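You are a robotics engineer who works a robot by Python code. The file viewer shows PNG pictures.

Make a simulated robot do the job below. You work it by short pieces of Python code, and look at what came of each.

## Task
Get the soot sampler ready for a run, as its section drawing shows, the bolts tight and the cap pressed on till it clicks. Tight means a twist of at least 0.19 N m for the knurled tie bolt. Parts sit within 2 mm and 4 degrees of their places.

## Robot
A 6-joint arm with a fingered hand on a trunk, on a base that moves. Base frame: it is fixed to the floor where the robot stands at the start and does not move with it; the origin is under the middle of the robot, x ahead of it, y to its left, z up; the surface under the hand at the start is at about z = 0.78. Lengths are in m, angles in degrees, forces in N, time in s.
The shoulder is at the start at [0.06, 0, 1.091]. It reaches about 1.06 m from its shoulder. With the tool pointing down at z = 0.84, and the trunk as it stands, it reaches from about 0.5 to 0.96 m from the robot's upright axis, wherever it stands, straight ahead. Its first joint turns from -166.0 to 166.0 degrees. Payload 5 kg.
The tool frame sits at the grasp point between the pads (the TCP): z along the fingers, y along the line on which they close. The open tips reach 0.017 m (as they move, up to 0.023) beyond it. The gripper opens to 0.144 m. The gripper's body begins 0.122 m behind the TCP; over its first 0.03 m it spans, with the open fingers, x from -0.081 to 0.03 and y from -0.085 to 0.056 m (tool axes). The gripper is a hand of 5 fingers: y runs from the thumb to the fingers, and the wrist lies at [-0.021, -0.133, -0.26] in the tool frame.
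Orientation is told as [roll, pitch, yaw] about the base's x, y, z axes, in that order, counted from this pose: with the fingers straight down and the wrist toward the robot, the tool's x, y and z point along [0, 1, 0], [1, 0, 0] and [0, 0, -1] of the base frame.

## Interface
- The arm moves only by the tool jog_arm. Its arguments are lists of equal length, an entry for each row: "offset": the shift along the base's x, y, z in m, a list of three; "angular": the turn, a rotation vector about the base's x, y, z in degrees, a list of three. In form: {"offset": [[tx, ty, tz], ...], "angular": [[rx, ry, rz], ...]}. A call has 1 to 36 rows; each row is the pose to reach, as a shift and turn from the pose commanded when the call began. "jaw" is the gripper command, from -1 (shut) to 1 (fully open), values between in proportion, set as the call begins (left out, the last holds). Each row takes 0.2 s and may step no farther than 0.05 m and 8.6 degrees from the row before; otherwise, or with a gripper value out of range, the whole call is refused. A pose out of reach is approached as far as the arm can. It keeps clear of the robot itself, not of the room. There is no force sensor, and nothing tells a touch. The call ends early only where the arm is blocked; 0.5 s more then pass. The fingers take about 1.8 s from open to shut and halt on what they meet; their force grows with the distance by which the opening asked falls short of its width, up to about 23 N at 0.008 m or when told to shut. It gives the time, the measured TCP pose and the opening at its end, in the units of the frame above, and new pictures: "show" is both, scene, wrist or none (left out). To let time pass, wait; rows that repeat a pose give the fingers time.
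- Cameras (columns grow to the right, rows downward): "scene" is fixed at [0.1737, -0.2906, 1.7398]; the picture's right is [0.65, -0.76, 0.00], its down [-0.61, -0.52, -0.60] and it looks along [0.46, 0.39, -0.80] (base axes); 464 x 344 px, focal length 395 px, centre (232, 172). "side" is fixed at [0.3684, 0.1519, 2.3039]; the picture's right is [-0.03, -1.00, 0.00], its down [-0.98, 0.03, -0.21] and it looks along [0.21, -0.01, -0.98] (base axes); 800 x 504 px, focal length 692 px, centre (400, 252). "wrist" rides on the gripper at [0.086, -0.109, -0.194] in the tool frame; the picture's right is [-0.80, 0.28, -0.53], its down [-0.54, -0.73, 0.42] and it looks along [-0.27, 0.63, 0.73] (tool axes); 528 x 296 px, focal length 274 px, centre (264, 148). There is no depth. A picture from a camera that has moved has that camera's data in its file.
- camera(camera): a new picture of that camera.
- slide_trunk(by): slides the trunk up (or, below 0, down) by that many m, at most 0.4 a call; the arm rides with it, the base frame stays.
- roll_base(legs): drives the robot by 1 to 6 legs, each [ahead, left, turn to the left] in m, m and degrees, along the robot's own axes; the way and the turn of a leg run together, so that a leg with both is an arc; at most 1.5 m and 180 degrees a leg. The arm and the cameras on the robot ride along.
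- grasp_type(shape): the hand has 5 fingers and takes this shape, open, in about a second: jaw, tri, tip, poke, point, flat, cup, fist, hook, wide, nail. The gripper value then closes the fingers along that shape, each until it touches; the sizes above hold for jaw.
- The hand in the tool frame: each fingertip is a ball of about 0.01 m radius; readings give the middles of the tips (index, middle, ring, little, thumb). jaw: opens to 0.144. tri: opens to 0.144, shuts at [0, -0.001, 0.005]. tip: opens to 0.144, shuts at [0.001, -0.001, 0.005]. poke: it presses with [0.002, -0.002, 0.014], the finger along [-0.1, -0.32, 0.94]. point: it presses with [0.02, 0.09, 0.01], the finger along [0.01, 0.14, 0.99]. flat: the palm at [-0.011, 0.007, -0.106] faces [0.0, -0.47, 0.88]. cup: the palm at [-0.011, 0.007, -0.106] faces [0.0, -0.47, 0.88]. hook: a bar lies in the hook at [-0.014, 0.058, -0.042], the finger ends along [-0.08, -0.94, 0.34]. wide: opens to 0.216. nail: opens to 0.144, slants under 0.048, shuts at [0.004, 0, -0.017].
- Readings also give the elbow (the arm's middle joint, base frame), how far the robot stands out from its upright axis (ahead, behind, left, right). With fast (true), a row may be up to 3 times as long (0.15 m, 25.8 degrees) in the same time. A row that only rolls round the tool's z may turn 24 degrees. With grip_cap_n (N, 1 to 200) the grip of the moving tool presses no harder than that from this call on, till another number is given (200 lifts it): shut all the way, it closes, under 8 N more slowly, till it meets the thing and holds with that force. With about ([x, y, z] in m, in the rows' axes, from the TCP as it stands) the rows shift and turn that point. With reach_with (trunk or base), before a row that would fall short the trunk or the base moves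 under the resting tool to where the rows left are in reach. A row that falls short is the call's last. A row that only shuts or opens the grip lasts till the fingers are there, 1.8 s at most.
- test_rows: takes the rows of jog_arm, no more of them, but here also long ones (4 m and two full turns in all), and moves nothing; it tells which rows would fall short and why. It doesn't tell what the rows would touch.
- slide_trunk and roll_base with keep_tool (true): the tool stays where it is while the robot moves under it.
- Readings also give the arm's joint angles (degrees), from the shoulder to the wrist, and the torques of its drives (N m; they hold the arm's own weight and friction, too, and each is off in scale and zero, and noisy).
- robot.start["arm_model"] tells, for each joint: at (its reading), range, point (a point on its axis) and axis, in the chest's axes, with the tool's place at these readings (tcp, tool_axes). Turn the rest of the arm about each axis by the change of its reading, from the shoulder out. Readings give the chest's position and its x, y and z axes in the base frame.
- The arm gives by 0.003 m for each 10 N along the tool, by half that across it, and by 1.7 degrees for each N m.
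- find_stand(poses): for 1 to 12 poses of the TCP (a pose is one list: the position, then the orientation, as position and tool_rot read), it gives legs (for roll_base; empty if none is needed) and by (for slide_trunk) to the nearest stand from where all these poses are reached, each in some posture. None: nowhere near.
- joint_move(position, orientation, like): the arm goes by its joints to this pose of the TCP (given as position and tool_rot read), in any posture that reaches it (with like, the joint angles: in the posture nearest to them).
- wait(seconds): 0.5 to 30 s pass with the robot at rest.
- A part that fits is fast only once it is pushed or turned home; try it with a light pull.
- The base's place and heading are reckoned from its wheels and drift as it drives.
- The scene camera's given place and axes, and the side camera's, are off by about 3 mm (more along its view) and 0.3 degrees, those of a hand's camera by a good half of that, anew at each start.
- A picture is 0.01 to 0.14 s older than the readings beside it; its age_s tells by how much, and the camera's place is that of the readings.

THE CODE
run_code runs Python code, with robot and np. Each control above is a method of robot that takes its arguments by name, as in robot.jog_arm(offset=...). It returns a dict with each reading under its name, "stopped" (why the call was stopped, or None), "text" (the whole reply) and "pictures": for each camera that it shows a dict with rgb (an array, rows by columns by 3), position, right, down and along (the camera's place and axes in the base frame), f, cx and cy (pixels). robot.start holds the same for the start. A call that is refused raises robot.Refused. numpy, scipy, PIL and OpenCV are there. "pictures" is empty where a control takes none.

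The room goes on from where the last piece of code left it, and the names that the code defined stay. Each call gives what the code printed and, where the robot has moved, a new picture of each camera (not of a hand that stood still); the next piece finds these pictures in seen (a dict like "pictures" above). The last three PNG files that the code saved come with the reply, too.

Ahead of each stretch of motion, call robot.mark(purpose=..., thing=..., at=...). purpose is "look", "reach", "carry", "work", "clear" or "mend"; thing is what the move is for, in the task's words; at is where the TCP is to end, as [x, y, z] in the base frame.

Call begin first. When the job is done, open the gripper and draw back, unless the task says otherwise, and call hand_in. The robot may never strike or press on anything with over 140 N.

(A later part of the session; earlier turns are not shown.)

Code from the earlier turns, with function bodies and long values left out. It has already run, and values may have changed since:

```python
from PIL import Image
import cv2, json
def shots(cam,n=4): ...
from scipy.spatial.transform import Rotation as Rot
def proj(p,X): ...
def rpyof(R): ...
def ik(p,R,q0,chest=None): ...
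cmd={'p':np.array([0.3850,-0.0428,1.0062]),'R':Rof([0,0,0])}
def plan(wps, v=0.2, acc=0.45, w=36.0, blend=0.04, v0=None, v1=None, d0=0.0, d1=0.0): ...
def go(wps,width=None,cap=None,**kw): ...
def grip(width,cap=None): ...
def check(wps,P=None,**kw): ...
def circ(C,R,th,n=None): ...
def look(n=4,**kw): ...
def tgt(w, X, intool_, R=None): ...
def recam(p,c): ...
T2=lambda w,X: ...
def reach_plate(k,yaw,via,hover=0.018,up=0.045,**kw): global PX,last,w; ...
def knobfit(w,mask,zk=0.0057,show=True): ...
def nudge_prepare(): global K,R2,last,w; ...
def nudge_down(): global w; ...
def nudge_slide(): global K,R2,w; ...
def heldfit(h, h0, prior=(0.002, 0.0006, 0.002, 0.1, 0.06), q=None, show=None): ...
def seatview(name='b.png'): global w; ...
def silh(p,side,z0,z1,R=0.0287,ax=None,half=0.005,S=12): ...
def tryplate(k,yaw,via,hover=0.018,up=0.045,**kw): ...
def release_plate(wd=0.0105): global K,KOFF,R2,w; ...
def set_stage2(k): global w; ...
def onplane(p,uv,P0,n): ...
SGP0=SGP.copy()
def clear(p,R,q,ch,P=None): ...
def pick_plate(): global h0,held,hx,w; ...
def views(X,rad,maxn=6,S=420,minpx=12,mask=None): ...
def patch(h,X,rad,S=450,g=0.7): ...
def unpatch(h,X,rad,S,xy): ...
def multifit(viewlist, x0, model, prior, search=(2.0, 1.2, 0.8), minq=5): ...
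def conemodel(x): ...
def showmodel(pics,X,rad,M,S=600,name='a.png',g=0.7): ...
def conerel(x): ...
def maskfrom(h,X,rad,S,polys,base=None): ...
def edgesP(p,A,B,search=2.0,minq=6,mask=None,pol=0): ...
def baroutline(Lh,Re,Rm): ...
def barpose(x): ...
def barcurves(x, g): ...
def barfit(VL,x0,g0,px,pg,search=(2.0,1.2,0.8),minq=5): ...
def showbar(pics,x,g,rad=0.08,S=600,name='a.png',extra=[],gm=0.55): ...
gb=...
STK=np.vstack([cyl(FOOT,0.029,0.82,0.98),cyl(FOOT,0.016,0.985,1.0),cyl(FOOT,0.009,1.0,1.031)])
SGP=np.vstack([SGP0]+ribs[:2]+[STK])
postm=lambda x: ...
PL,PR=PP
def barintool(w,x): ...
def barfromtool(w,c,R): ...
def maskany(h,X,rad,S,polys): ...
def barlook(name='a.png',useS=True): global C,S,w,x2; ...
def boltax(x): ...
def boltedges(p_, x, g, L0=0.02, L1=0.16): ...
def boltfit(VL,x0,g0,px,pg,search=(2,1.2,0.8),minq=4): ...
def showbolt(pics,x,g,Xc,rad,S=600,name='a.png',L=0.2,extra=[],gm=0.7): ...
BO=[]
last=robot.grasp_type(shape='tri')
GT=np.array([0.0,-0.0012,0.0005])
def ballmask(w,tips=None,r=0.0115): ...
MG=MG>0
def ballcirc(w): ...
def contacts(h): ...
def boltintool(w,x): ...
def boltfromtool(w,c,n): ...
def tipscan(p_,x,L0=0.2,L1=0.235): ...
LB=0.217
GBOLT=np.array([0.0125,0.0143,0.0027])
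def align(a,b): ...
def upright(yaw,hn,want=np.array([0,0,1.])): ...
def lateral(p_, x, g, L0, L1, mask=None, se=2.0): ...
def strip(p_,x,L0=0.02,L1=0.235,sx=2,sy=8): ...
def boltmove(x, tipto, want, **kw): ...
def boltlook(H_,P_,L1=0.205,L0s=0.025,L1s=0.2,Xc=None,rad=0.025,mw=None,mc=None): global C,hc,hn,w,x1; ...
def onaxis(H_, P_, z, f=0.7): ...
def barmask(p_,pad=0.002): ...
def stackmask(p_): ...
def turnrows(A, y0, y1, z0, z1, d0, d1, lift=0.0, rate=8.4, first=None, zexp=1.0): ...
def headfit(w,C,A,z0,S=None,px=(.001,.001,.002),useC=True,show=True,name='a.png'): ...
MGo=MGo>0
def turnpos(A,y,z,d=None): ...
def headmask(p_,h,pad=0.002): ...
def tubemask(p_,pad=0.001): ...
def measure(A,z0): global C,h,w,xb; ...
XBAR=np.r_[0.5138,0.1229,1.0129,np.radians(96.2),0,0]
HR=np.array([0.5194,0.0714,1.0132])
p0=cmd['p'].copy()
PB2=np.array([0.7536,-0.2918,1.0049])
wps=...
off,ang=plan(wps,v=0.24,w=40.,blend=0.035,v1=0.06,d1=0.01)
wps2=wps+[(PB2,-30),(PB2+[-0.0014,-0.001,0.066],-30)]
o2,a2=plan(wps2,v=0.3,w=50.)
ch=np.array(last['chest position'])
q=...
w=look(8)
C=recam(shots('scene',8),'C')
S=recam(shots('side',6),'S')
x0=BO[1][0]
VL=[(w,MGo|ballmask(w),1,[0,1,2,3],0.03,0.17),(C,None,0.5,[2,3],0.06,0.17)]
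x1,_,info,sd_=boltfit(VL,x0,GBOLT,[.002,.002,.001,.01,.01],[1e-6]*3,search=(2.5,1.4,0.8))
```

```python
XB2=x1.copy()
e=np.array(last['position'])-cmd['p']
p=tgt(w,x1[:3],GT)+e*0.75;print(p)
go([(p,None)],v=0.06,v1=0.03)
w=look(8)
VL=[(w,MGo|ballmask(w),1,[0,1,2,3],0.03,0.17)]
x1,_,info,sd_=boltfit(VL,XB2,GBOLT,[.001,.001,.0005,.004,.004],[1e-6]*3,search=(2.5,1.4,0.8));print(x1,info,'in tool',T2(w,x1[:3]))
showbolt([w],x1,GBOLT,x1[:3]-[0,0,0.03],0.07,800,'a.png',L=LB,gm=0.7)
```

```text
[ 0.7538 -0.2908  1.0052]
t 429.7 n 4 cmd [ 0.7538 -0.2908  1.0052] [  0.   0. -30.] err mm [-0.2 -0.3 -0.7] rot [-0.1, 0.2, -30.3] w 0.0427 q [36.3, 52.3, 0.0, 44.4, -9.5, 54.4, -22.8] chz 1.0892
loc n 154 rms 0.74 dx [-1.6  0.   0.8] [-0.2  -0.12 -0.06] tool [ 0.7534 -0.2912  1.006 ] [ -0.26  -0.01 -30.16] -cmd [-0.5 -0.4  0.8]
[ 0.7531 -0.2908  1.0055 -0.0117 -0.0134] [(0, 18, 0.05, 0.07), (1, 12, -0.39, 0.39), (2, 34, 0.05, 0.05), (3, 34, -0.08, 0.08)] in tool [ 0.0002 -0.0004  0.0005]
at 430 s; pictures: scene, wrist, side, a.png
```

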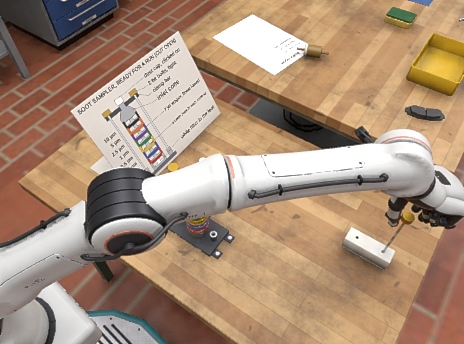

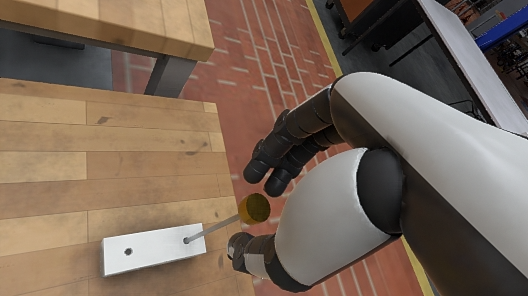

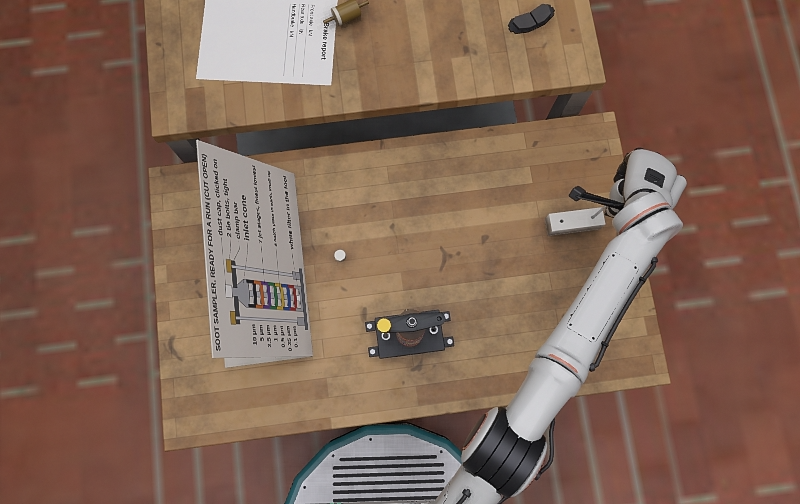

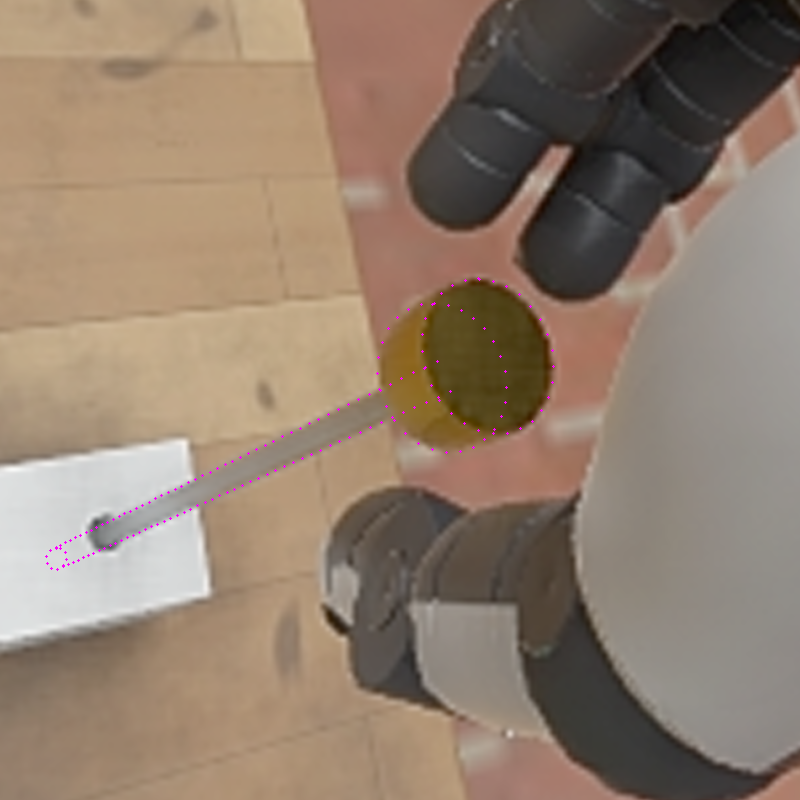

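```python
grip(0.0,18);print(last['fingertips'])
w=look(8);C=recam(shots('scene',8),'C')
VL=[(w,MG|ballmask(w),1,[0,1,2,3],0.03,0.17),(C,None,0.5,[2,3],0.06,0.17)]
x1,_,info,sd_=boltfit(VL,x1,GBOLT,[.001,.001,.0005,.008,.008],[1e-6]*3,search=(2.0,1.4,0.8));hc,hn=boltintool(w,x1);print(x1,np.degrees(x1[3:]),info,'in tool',hc,hn,contacts(hc))
showbolt([w,C],x1,GBOLT,x1[:3]-[0,0,0.03],0.07,800,'a.png',L=LB,gm=0.7)
```

```text
t 431.2 n 1 cmd [ 0.7538 -0.2908  1.0052] [  0.   0. -30.] err mm [ 0.9 -0.9 -0.1] rot [-0.2, 0.2, -30.3] w 0.0184 q [36.3, 52.4, 0.0, 44.4, -9.5, 54.4, -22.8] chz 1.0891
tips [0.0121, 0.0184, 0.0048] [0.0001, -0.017, 0.0036]
[[0.0121, 0.0184, 0.0048], [-0.0128, 0.0212, 0.0053], [-0.0349, -0.0098, -0.0826], [-0.0511, -0.0121, -0.091], [0.0001, -0.017, 0.0036]]
loc n 157 rms 0.77 dx [-2.   0.  -0.8] [-0.12 -0.13 -0.03] tool [ 0.7536 -0.2911  1.0055] [ -0.26   0.01 -30.16] -cmd [-0.3 -0.3  0.3]
[ 0.7539 -0.2919  1.0058 -0.0068 -0.0191] [-0.3904 -1.0962] [(0, 6, 0.16, 0.21), (1, 7, -0.24, 0.24), (2, 32, 0.05, 0.08), (3, 34, -0.08, 0.08), (2, 28, 0.0, 0.06), (3, 28, 0.01, 0.09)] in tool [-0.0005  0.0007 -0.0003] [-0.0245  0.0036 -0.9997] [20.4, 22.0, 19.7]
at 431 s; pictures: scene, wrist, side, a.png
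```

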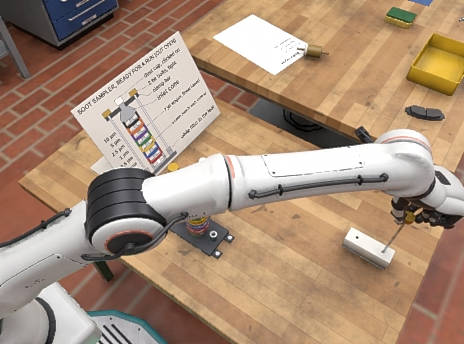

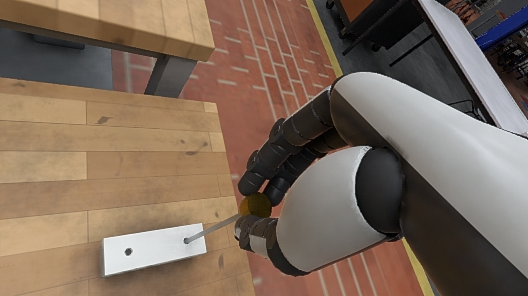

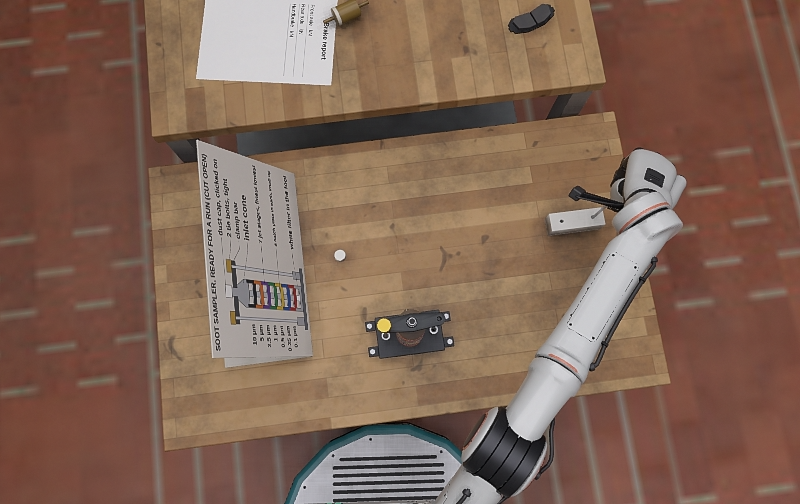

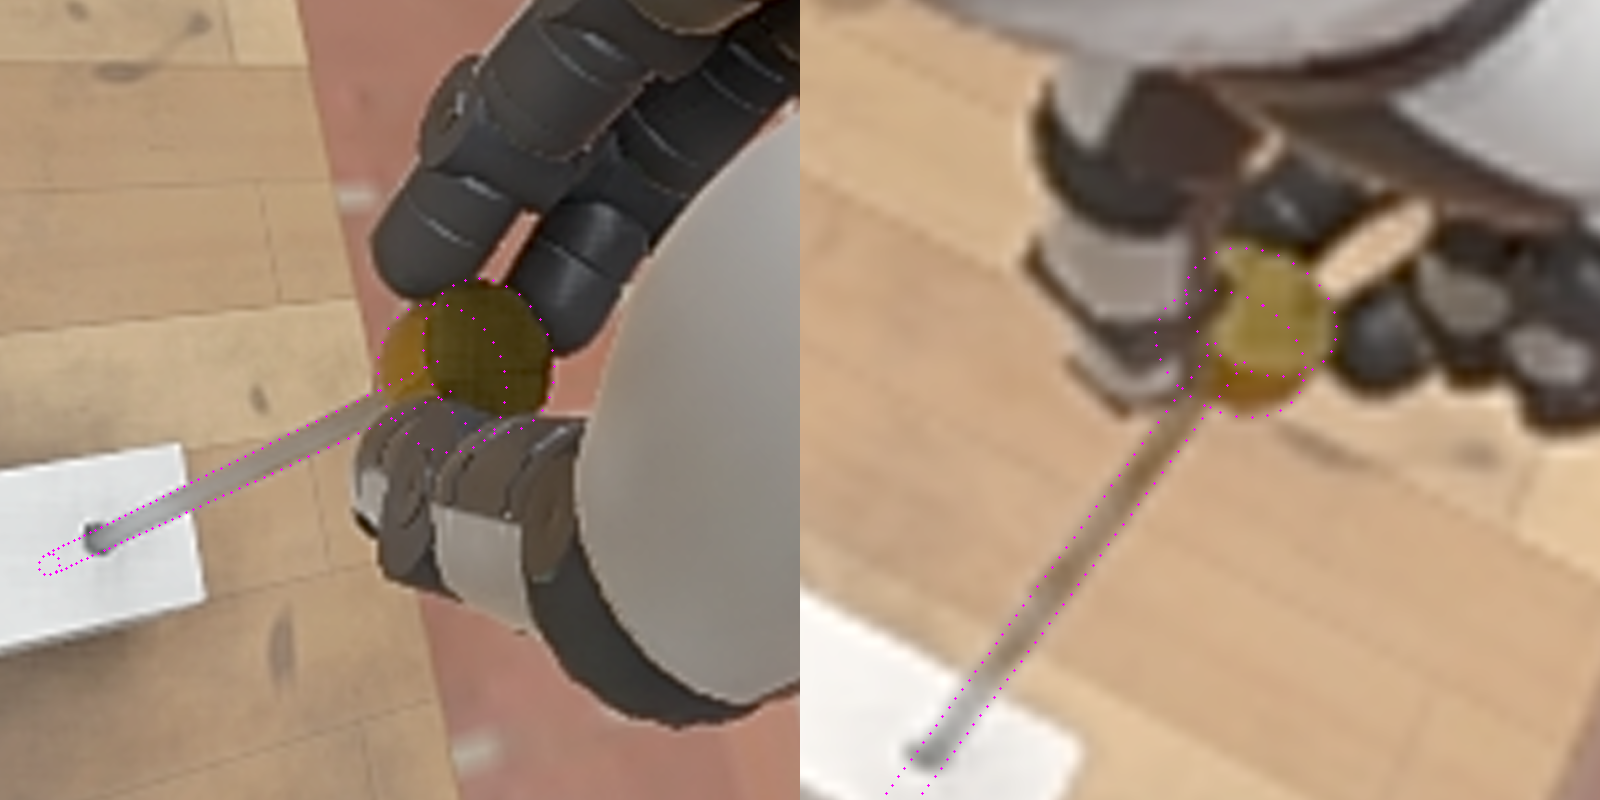

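```python
n=boltax(x1);p0=cmd['p'].copy()
Ru=upright(3,hn);print(np.round(rpyof(Ru),2))
tipto=HR+[0,0,0.011]
pH=tipto-Ru@(hc-hn*LB)-np.array([0.0018,-0.0009,0.0013]);print(pH)
Rm=upright(-20,hn)
wps=[(p0+n*0.075,None),(np.array([0.665,-0.17,1.21]),Rm),(np.array([0.545,0.03,1.268]),Ru),(pH+[0,0,0.012],Ru),(pH,Ru)]
kw=dict(v=0.18,acc=0.3,w=30.,blend=0.035,v0=0.05,d0=0.035,v1=0.04,d1=0.01)
check(wps,**kw)
off,ang=plan(wps,**kw);print(np.c_[off+p0,ang].round(3))
```

```text
[-1.4  -0.21  3.  ]
[0.5169 0.0728 1.2396]
rows 22 qmin [ 21. -15.   0.  36. -13.  55. -52.] qmax [ 36.  53.   0. 102.  -3.  74. -23.] maxstep [2. 6. 0. 7. 2. 3. 3.] clear [0.102 0.182 0.   ]
every row is in reach
fingertips at the last pose, as now bent (base frame): [[0.534, 0.085, 1.234], [0.539, 0.06, 1.235], [0.508, 0.039, 1.322], [0.507, 0.023, 1.331], [0.5, 0.071, 1.235]]
[[ 0.754 -0.291  1.011  0.     0.     0.   ]
 [ 0.754 -0.291  1.021  0.     0.     0.   ]
 [ 0.754 -0.291  1.031  0.     0.     0.   ]
 [ 0.754 -0.291  1.041  0.     0.     0.   ]
 [ 0.753 -0.291  1.057 -0.007  0.002  0.054]
 [ 0.748 -0.284  1.083 -0.089  0.027  0.655]
 [ 0.734 -0.265  1.109 -0.305  0.091  2.242]
 [ 0.718 -0.243  1.133 -0.549  0.163  4.033]
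 [ 0.702 -0.221  1.156 -0.793  0.236  5.824]
 [ 0.686 -0.199  1.179 -1.037  0.308  7.615]
 [ 0.67  -0.176  1.201 -1.255  0.373  9.607]
 [ 0.652 -0.149  1.216 -1.356  0.403 12.433]
 [ 0.635 -0.119  1.225 -1.361  0.405 15.815]
 [ 0.617 -0.09   1.233 -1.361  0.405 19.226]
 [ 0.599 -0.06   1.242 -1.361  0.405 22.636]
 [ 0.581 -0.03   1.25  -1.361  0.405 26.046]
 [ 0.563 -0.001  1.259 -1.361  0.405 29.456]
 [ 0.545  0.029  1.264 -1.361  0.405 32.234]
 [ 0.529  0.054  1.259 -1.361  0.404 32.999]
 [ 0.52   0.068  1.251 -1.372  0.363 32.999]
 [ 0.517  0.073  1.245 -1.401  0.248 32.999]
 [ 0.517  0.073  1.24  -1.432  0.127 32.998]]
at 431 s; pictures: scene, wrist, side
```

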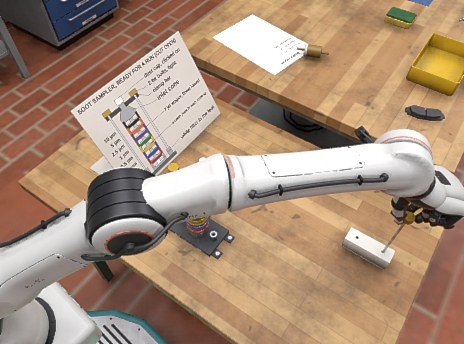

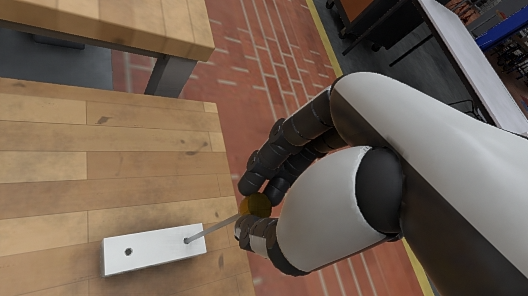

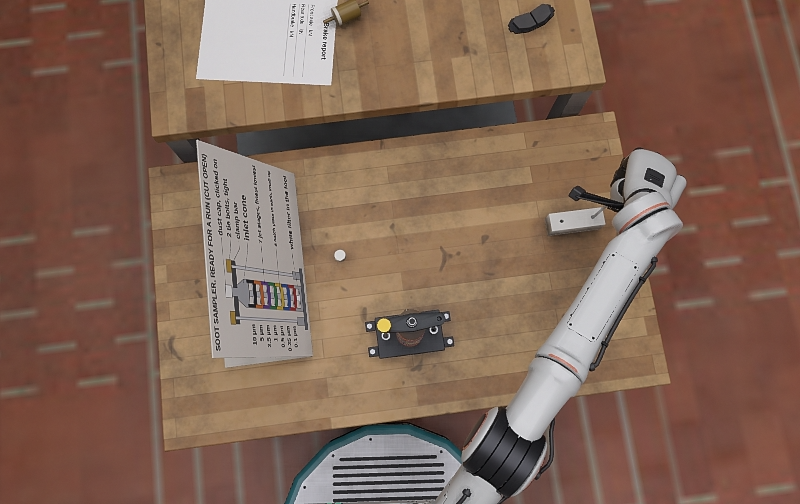

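```python
robot.mark(purpose="carry",thing="second tie bolt",at=[0.5172,0.0728,1.028])
go(wps,**kw);YAW=3
SGP=np.vstack([SGP0[np.linalg.norm(SGP0[:,:2]-[0.75,-0.26],axis=1)>0.1],STK])
boltlook(HR,PR)
```

```text
t 436.9 n 22 cmd [0.5169 0.0728 1.2396] [-1.4 -0.2  3. ] err mm [ 0.4 -1.1 -0.9] rot [-1.5, -0.1, 2.6] w 0.0167 q [21.7, -14.3, 0.0, 101.8, -3.2, 68.7, -47.9] chz 1.0901
loc n 251 rms 0.67 dx [ 1.2  0.1 -1. ] [-0.07 -0.16 -0.01] tool [0.5186 0.0713 1.2404] [-1.68 -0.22  2.72] -cmd [ 1.7 -1.5  0.7]
head [0.519  0.0699 1.24  ] lean [ 0.11 -0.25] pred [-0.03  0.28] in tool [-0.0014  0.0004  0.0004] [(6, 0.13, 0.53), (6, 0.2, 0.32), (40, -0.13, 0.34), (40, 0.21, 0.33), (44, -0.05, 0.07), (43, 0.07, 0.2)]
at bar [-0.8 -0.5] at post [-0.4  0.2] tip z 1.023
at 437 s; pictures: scene, wrist, side, b.png, a.png
```

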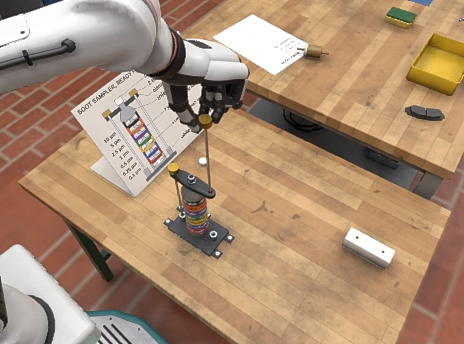

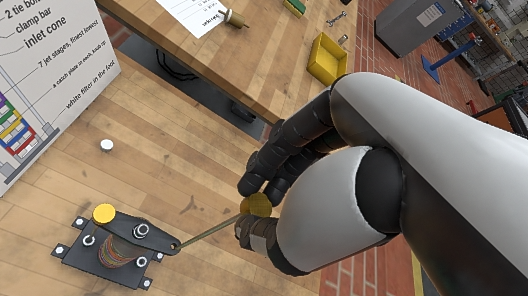

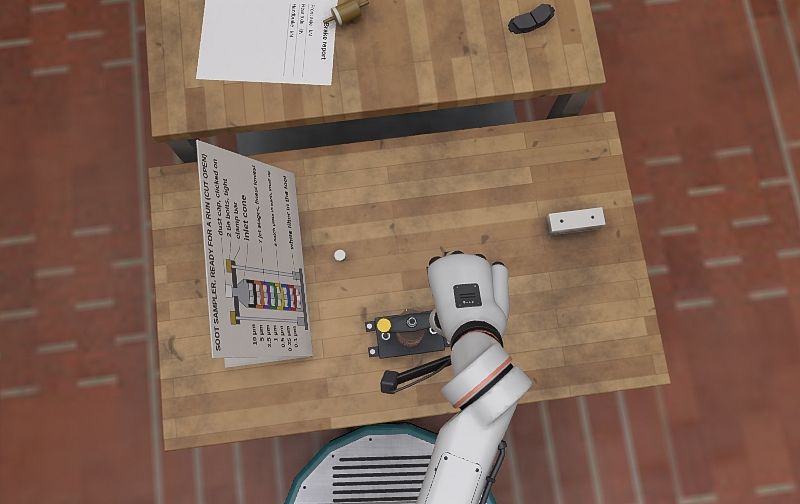

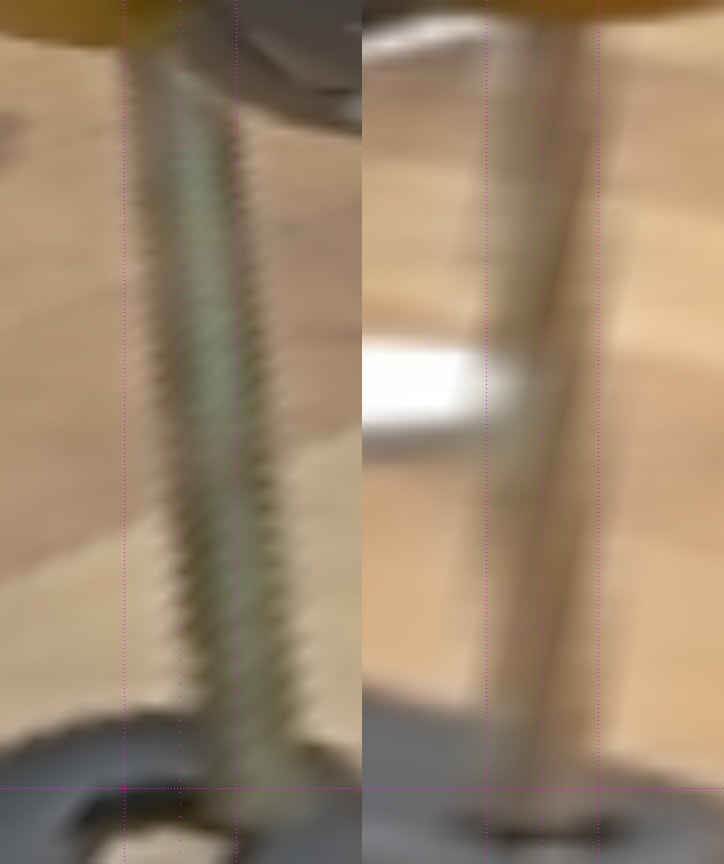

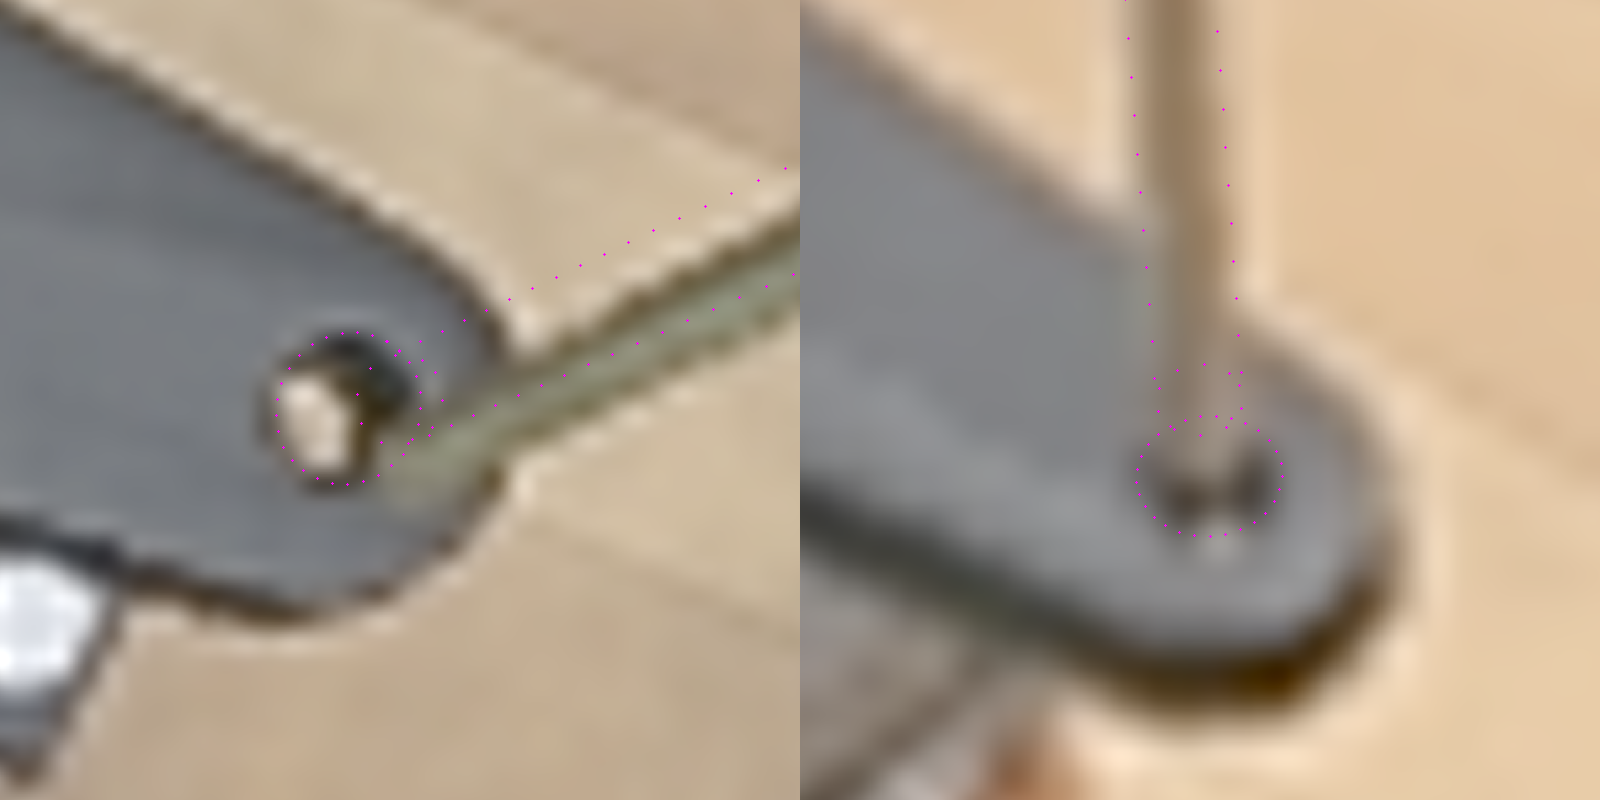

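```python
def refit(H_,P_,L1=0.205,L0s=0.025,L1s=0.2,Xc=None,rad=0.025,mw=None,mc=None,span=0.03):
    global x1,hc,hn
    x0=boltfromtool(w,hc,hn);MH=MG|ballmask(w)
    if mw is not None: MH=MH|mw(w)
    VL=[(w,MH,1,[0,1,2,3],0.03,L1),(C,None if mc is None else mc(C),0.8,[2,3],L0s,L1s)]
    best=None
    for a in(-span,0,span):
        for b in(-span,0,span):
            x,_,info,sd_=boltfit(VL,x0+[0,0,0,a,b],GBOLT,[.0008,.0008,.0007,.03,.03],[1e-6]*3,search=(2.2,1.4,0.8))
            sc=sum(i[1]*np.exp(-(i[3]/0.25)**2) for i in info[2:])
            if best is None or sc>best[0]: best=(sc,x,info,sd_)
    sc,x1,info,sd_=best;hc,hn=boltintool(w,x1)
    n=boltax(x1);at=lambda z:(x1[:3]-n*(x1[2]-z)/n[2])
    print('head',x1[:3],'lean',np.degrees(x1[3:]).round(2),'in tool',hc,hn,[i[1:] for i in info],sd_[:5])
    print('at bar',((at(H_[2])-H_)*1e3)[:2].round(1),'at post',((at(P_[2])-P_)*1e3)[:2].round(1),'tip z',round(x1[2]-LB,4))
    a,u1=strip(w,x1);b,u2=strip(C,x1);Image.fromarray(np.hstack([a,b])).save('b.png');print(u1,u2)
    showbolt([w,C],x1,GBOLT,x1[:3]-n*LB if Xc is None else Xc,rad,800,L=LB,extra=[(H_,0.0046,None),(P_,0.0059,None)],gm=0.6)
refit(HR,PR)
```

```text
head [0.5201 0.0704 1.24  ] lean [1.14 0.56] in tool [-0.0009  0.0014  0.0004] [-0.0205  0.0242 -0.9995] [(5, 0.18, 0.18), (6, -0.06, 0.06), (41, 0.07, 0.07), (42, -0.06, 0.07), (44, -0.07, 0.07), (42, 0.18, 0.19)] [0.0002 0.0002 0.0004 0.002  0.0015]
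at bar [-3.8 -3.2] at post [-7.  -5.3] tip z 1.023
[-0.5837 -0.8117  0.0195] [ 0.7186 -0.6954 -0.0075]
at 437 s; pictures: b.png, a.png
```

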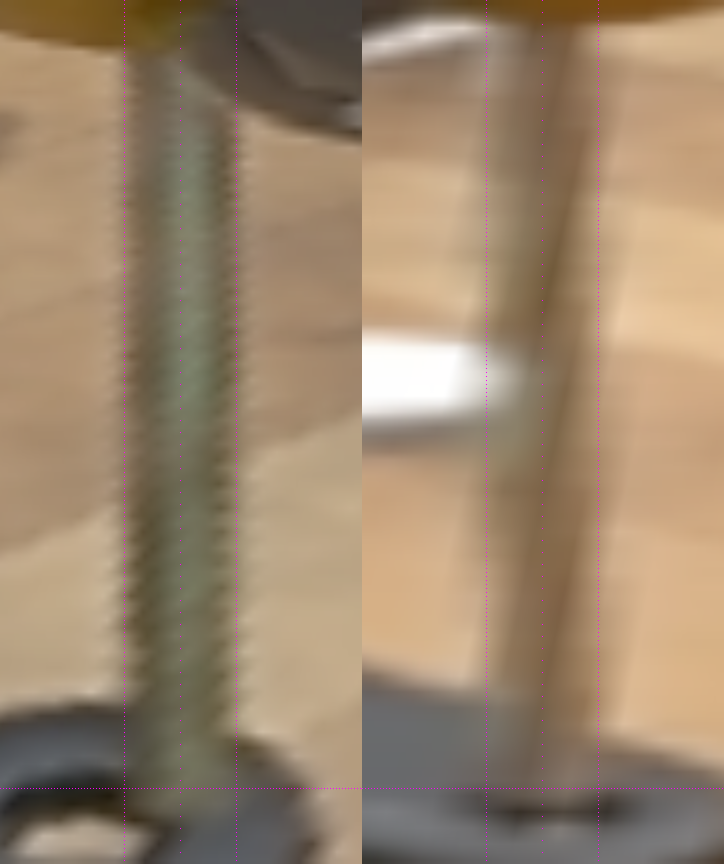

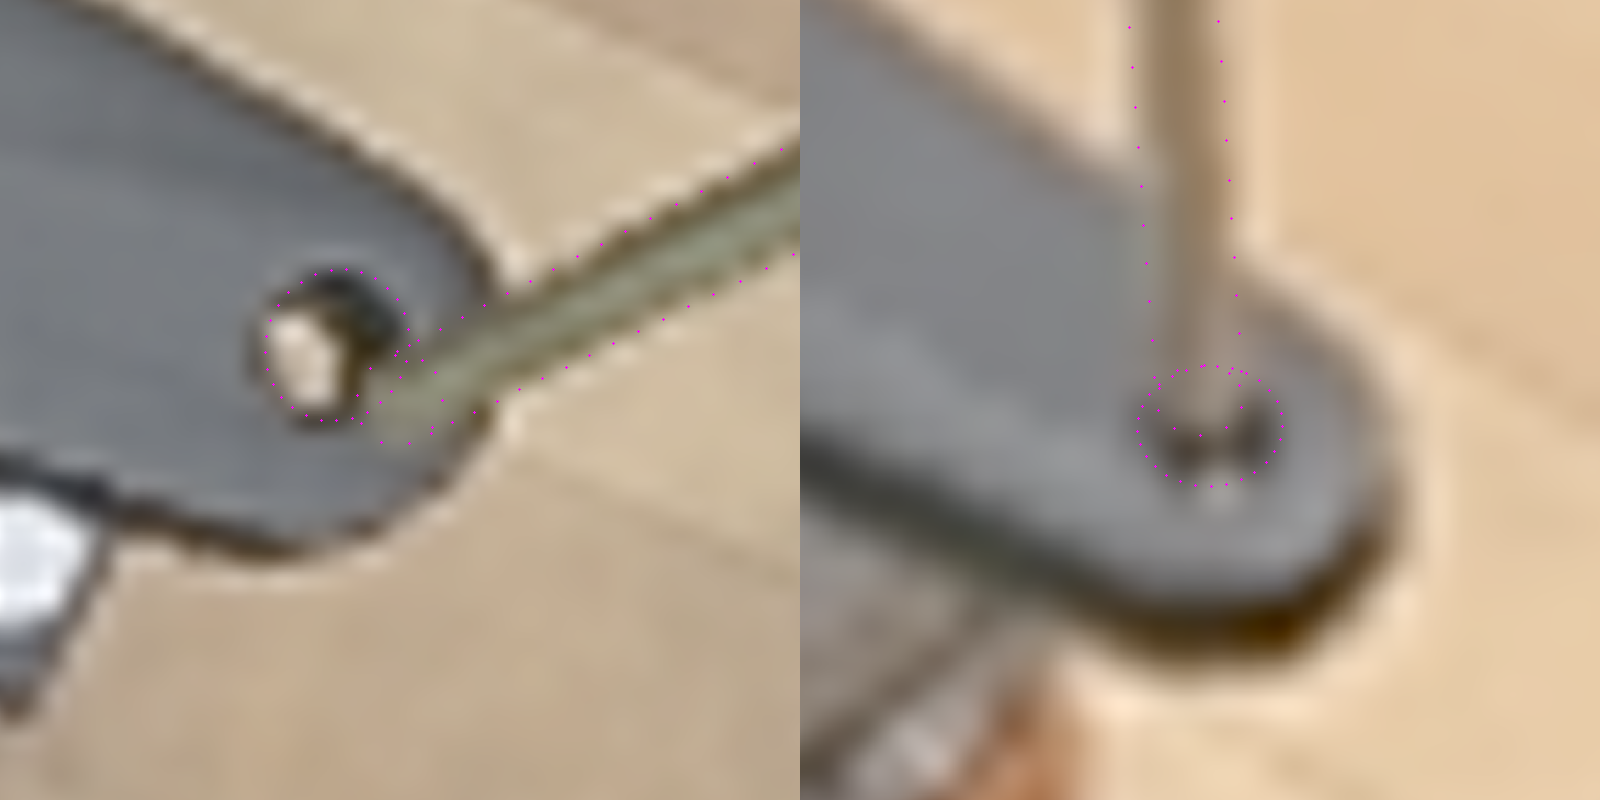

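```python
HEADL=np.array([0.5080,0.1746,1.0277])
def shankmask(p_,x,pad=0.002):
    m=np.zeros(p_['rgb'].shape[:2],np.uint8);th=np.linspace(0,6.28,16);n=boltax(x)
    uv=proj(p_,np.vstack([circ(x[:3]-n*0.05,0.0028+pad,th,n),circ(x[:3]-n*(LB+0.001),0.0028+pad,th,n)]));cv2.fillConvexPoly(m,cv2.convexHull(np.round(uv).astype(np.int32)),1);return m>0
VL=[(w,MG|headmask(w,HEADL)|tubemask(w)|shankmask(w,x1),1,[0,1,4]),(C,headmask(C,HEADL)|tubemask(C)|shankmask(C,x1),1,[0,1,4]),(S,headmask(S,HEADL)|tubemask(S),0.7,[0,1,4])]
xb,_,info,sd_=barfit(VL,XBAR,gb,[.001,.001,.0005,.02,.01,.01],[1e-6]*7)
c,R=barpose(xb);print(xb[:3],np.degrees(xb[3:]),info,c-R[:,0]*gb[0])
HR=(HR+(c-R[:,0]*gb[0]))/2;HR[2]=1.0131;print(HR)
p,R=boltmove(x1,HR+[0,0,0.004],np.array([0,0,1.]));print(p,np.round(rpyof(R),2))
go([(p,R)],v=0.03,w=8.)
boltlook(HR,PR)
```

```text
[0.5137 0.1232 1.0132] [95.9912 -0.3948  0.3655] [(0, 37, -0.08, 0.19), (1, 43, 0.01, 0.1), (4, 9, -0.44, 0.44), (0, 29, -0.19, 0.19), (1, 55, -0.09, 0.19), (4, 1, 0.06, 0.06), (0, 40, 0.19, 0.31), (1, 39, 0.28, 0.4), (4, 17, 0.05, 0.07)] [0.5191 0.0717 1.0136]
[0.5193 0.0715 1.0131]
[0.5161 0.0739 1.2337] [-0.9  -1.38  3.  ]
t 437.8 n 2 cmd [0.5161 0.0739 1.2337] [-0.9 -1.4  3. ] err mm [ 0.6 -1.2 -0.7] rot [-1.1, -1.6, 2.7] w 0.0167 q [22.2, -15.5, 0.0, 104.2, -0.6, 66.2, -48.5] chz 1.0902
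loc n 252 rms 0.67 dx [ 2.2  0.5 -0.5] [-0.08 -0.13 -0.05] tool [0.5178 0.0732 1.2347] [-1.17 -1.66  2.7 ] -cmd [ 1.7 -0.7  1.1]
head [0.5193 0.0722 1.2343] lean [-0.24 -0.09] pred [-0.27 -0.02] in tool [-0.0011  0.0015  0.0005] [(5, 0.21, 0.22), (6, 0.02, 0.09), (39, 0.05, 0.08), (43, -0.08, 0.08), (43, -0.07, 0.18), (44, 0.07, 0.18)]
at bar [1. 1.] at post [2.4 1.3] tip z 1.0173
at 438 s; pictures: scene, wrist, side, b.png, a.png
```

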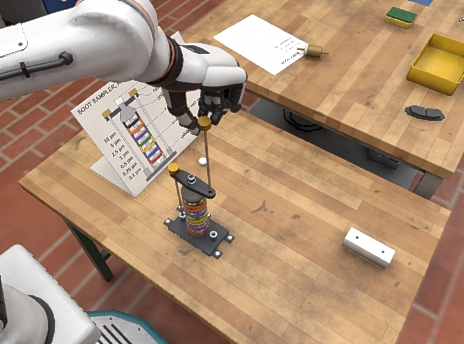

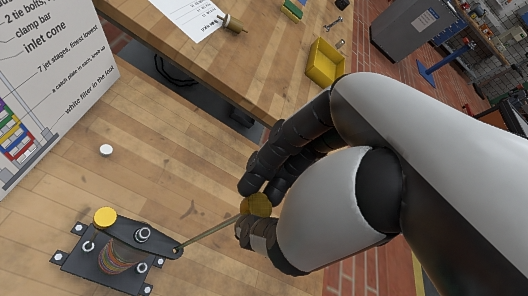

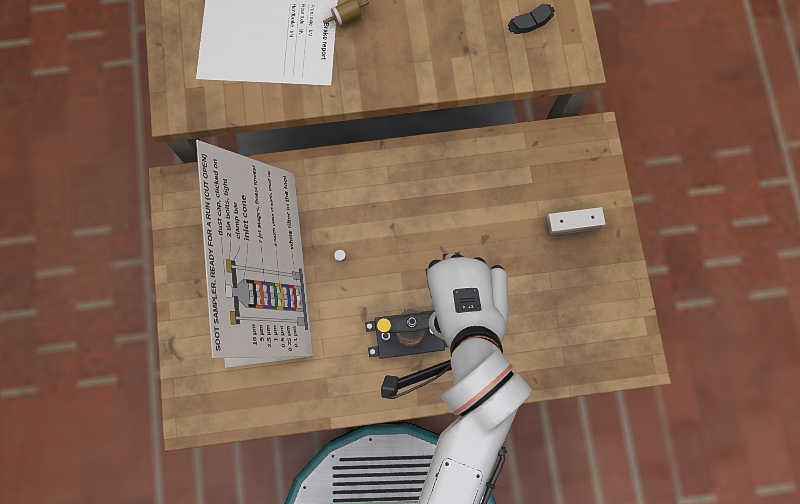

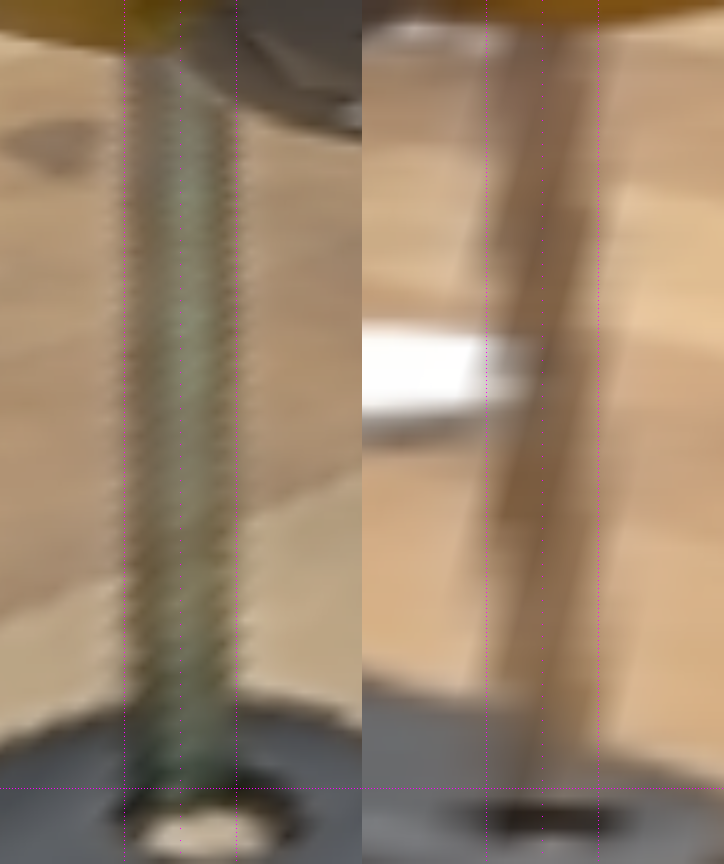

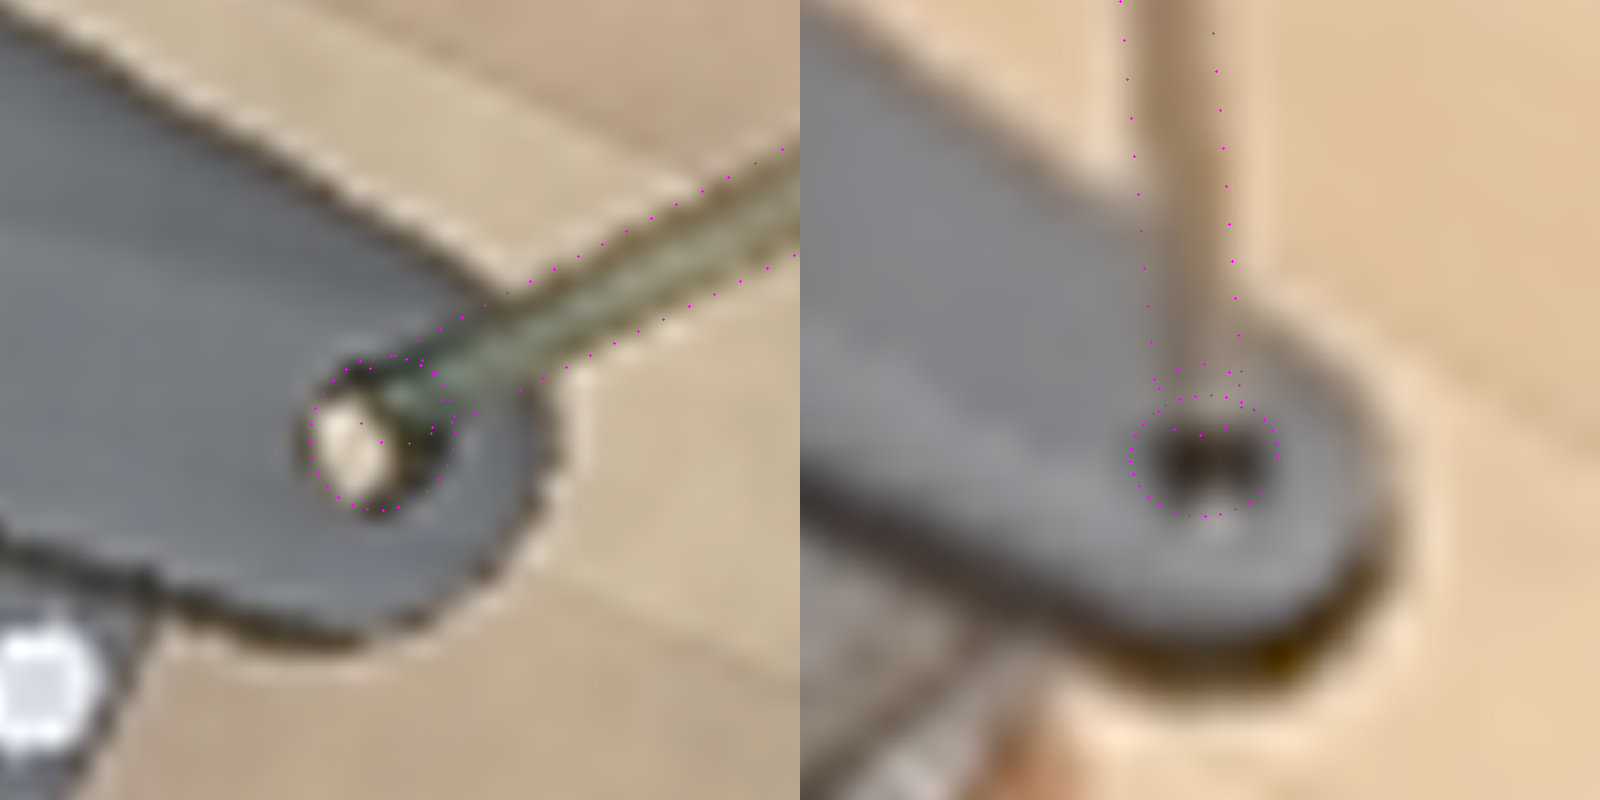

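```python
Z=np.array([0,0,1.]);Ht=HR+[-0.0003,0,0]
p1,R=boltmove(x1,Ht+[0,0,0.002],Z);p2,_=boltmove(x1,Ht+[0,0,-0.016],Z)
go([(p1,R),(p2,R)],v=0.025,w=8.,blend=0.001,v0=0.008,d0=0.003)
boltlook(HR,PR,L1=0.19,L1s=0.18,Xc=HR)
```

```text
t 439.3 n 6 cmd [0.5157 0.0732 1.2135] [-1.  -1.1  3. ] err mm [ 0.1 -0.5 -0.3] rot [-1.3, -1.1, 2.7] w 0.0167 q [21.9, -15.6, 0.0, 106.9, 0.1, 63.5, -48.1] chz 1.0902
loc n 270 rms 0.67 dx [ 2.   0.3 -0.1] [-0.02 -0.12 -0.06] tool [0.5175 0.0731 1.2145] [-1.46 -1.18  2.68] -cmd [ 1.7 -0.1  1. ]
head [0.5191 0.0722 1.2141] lean [0.18 0.24] pred [0.23 0.22] in tool [-0.001   0.0016  0.0005] [(6, 0.09, 0.21), (6, -0.05, 0.08), (36, 0.1, 0.16), (38, -0.09, 0.09), (38, -0.07, 0.18), (38, 0.18, 0.18)]
at bar [-0.8 -0.2] at post [-0.7 -1. ] tip z 0.9971
at 439 s; pictures: scene, wrist, side, b.png, a.png
```

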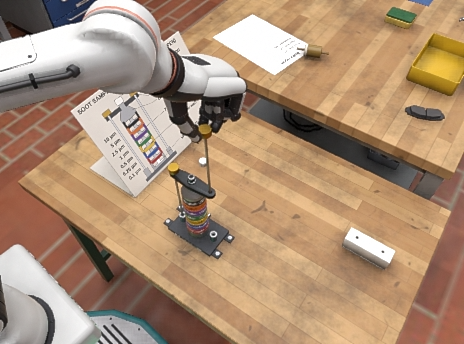

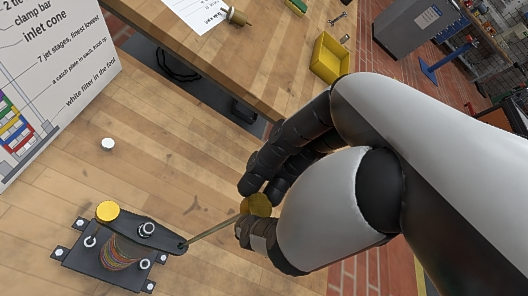

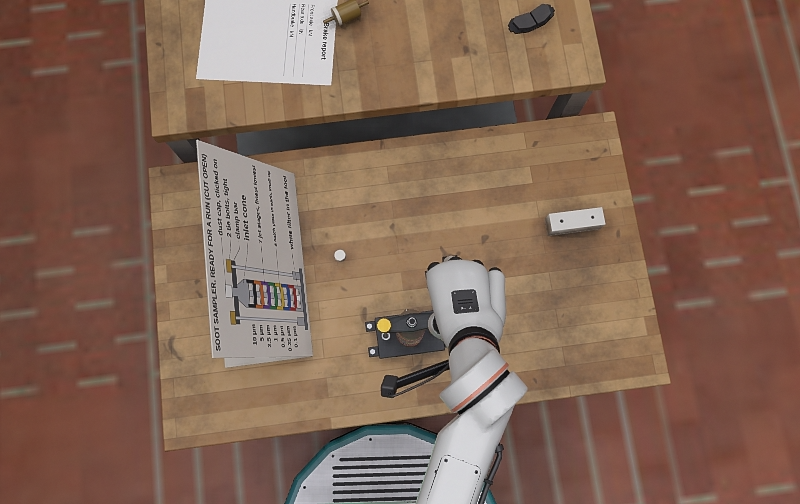

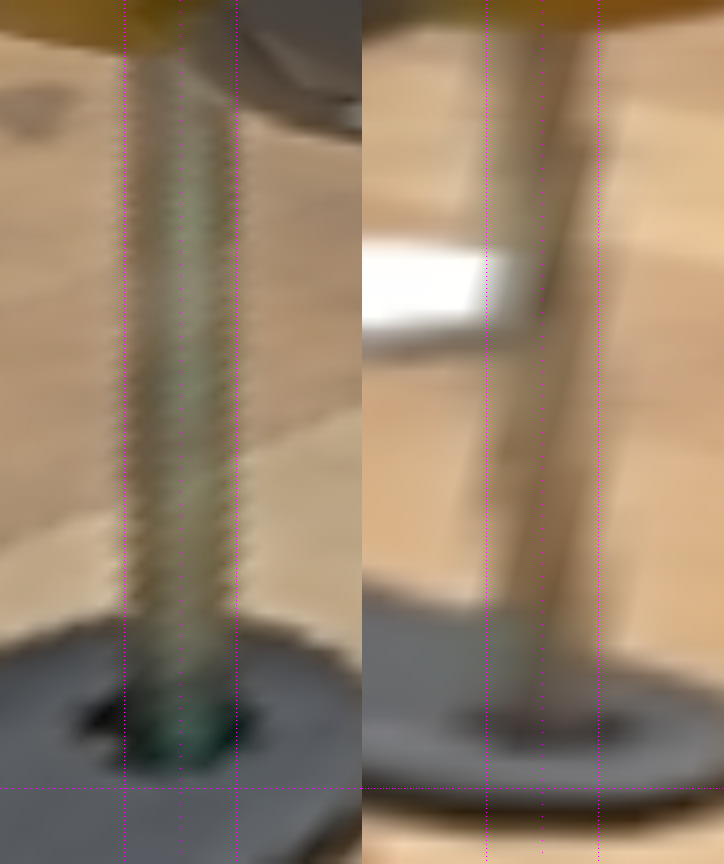

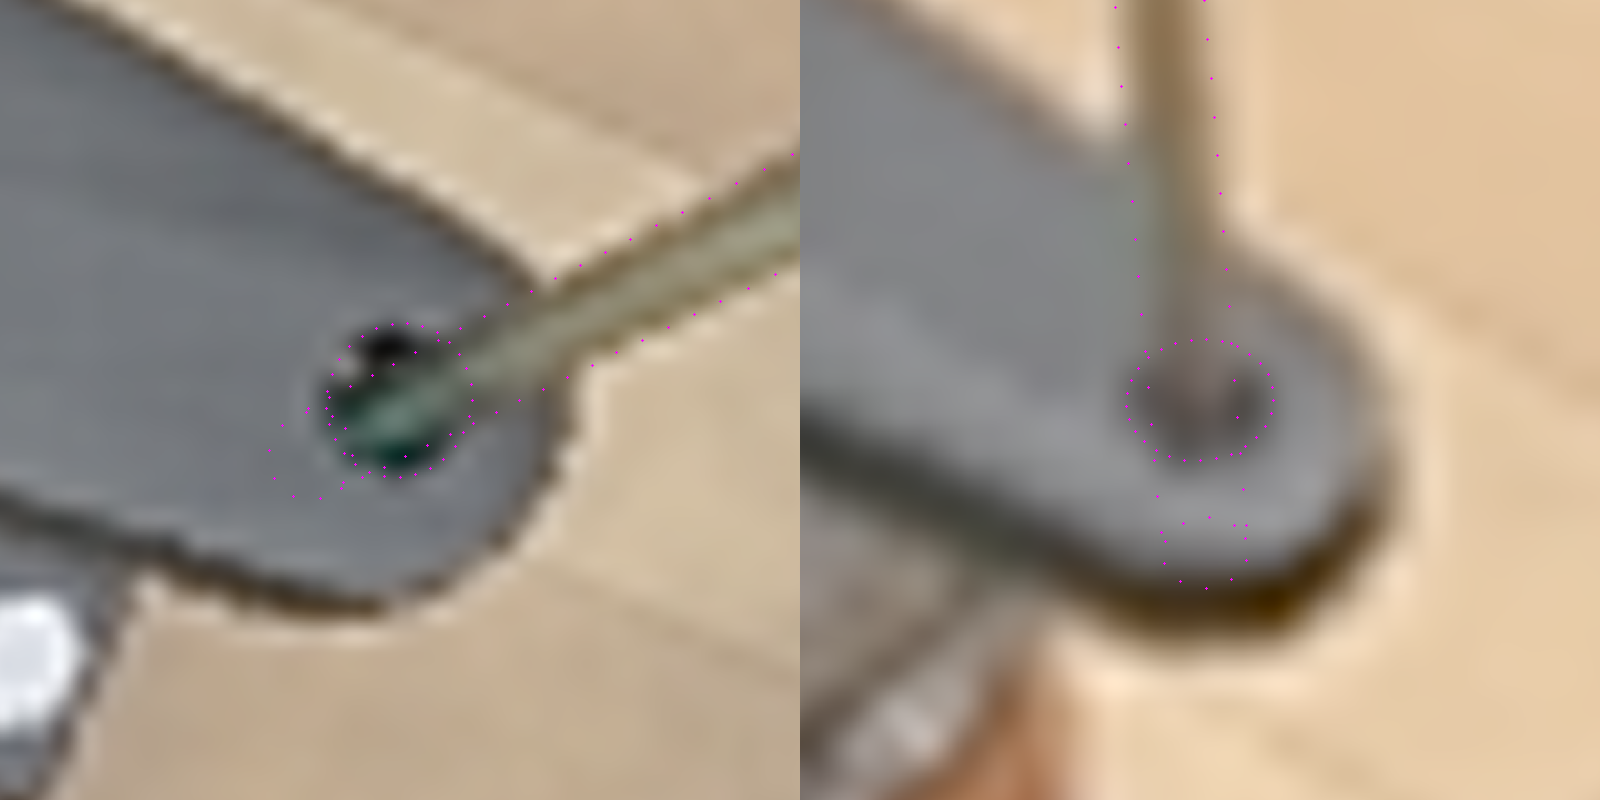

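```python
want=(HR-PR);want=want/np.linalg.norm(want)*0.5+Z*0.5
p1,R=boltmove(x1,onaxis(HR,PR,0.96),want);p2,_=boltmove(x1,onaxis(HR,PR,0.826),want);print(p1,p2,np.round(rpyof(R),2))
go([(p1,R),(p2,R)],v=0.065,w=8.,blend=0.01,v1=0.025,d1=0.005)
boltlook(HR,PR,L1=0.205,L0s=0.03,L1s=0.2,mw=lambda p_:barmask(p_),mc=lambda p_:barmask(p_))
```

```text
[0.5159 0.0726 1.1764] [0.5156 0.0726 1.0424] [-0.74 -1.23  2.99]
t 442.8 n 15 cmd [0.5156 0.0726 1.0424] [-0.7 -1.2  3. ] err mm [-0.1 -0.3  1. ] rot [-1.0, -1.3, 2.7] w 0.0175 q [22.4, -11.4, 0.0, 127.5, 19.7, 36.4, -55.3] chz 1.0902
loc n 274 rms 0.76 dx [ 0.5 -0.2 -0.2] [-0.07 -0.02 -0.06] tool [0.5178 0.0723 1.0442] [-1.05 -1.45  2.71] -cmd [ 2.2 -0.3  1.8]
head [0.5193 0.0712 1.0439] lean [-0.98  0.26] pred [-0.07 -0.18] in tool [-0.0011  0.0015  0.0003] [(5, -0.07, 0.14), (25, 0.06, 0.07), (27, -0.06, 0.19), (32, -0.02, 0.21), (27, -0.0, 0.18)]
at bar [ 0.5 -0.5] at post [ 4.5 -1.4] tip z 0.8269
at 443 s; pictures: scene, wrist, side, b.png, a.png
```

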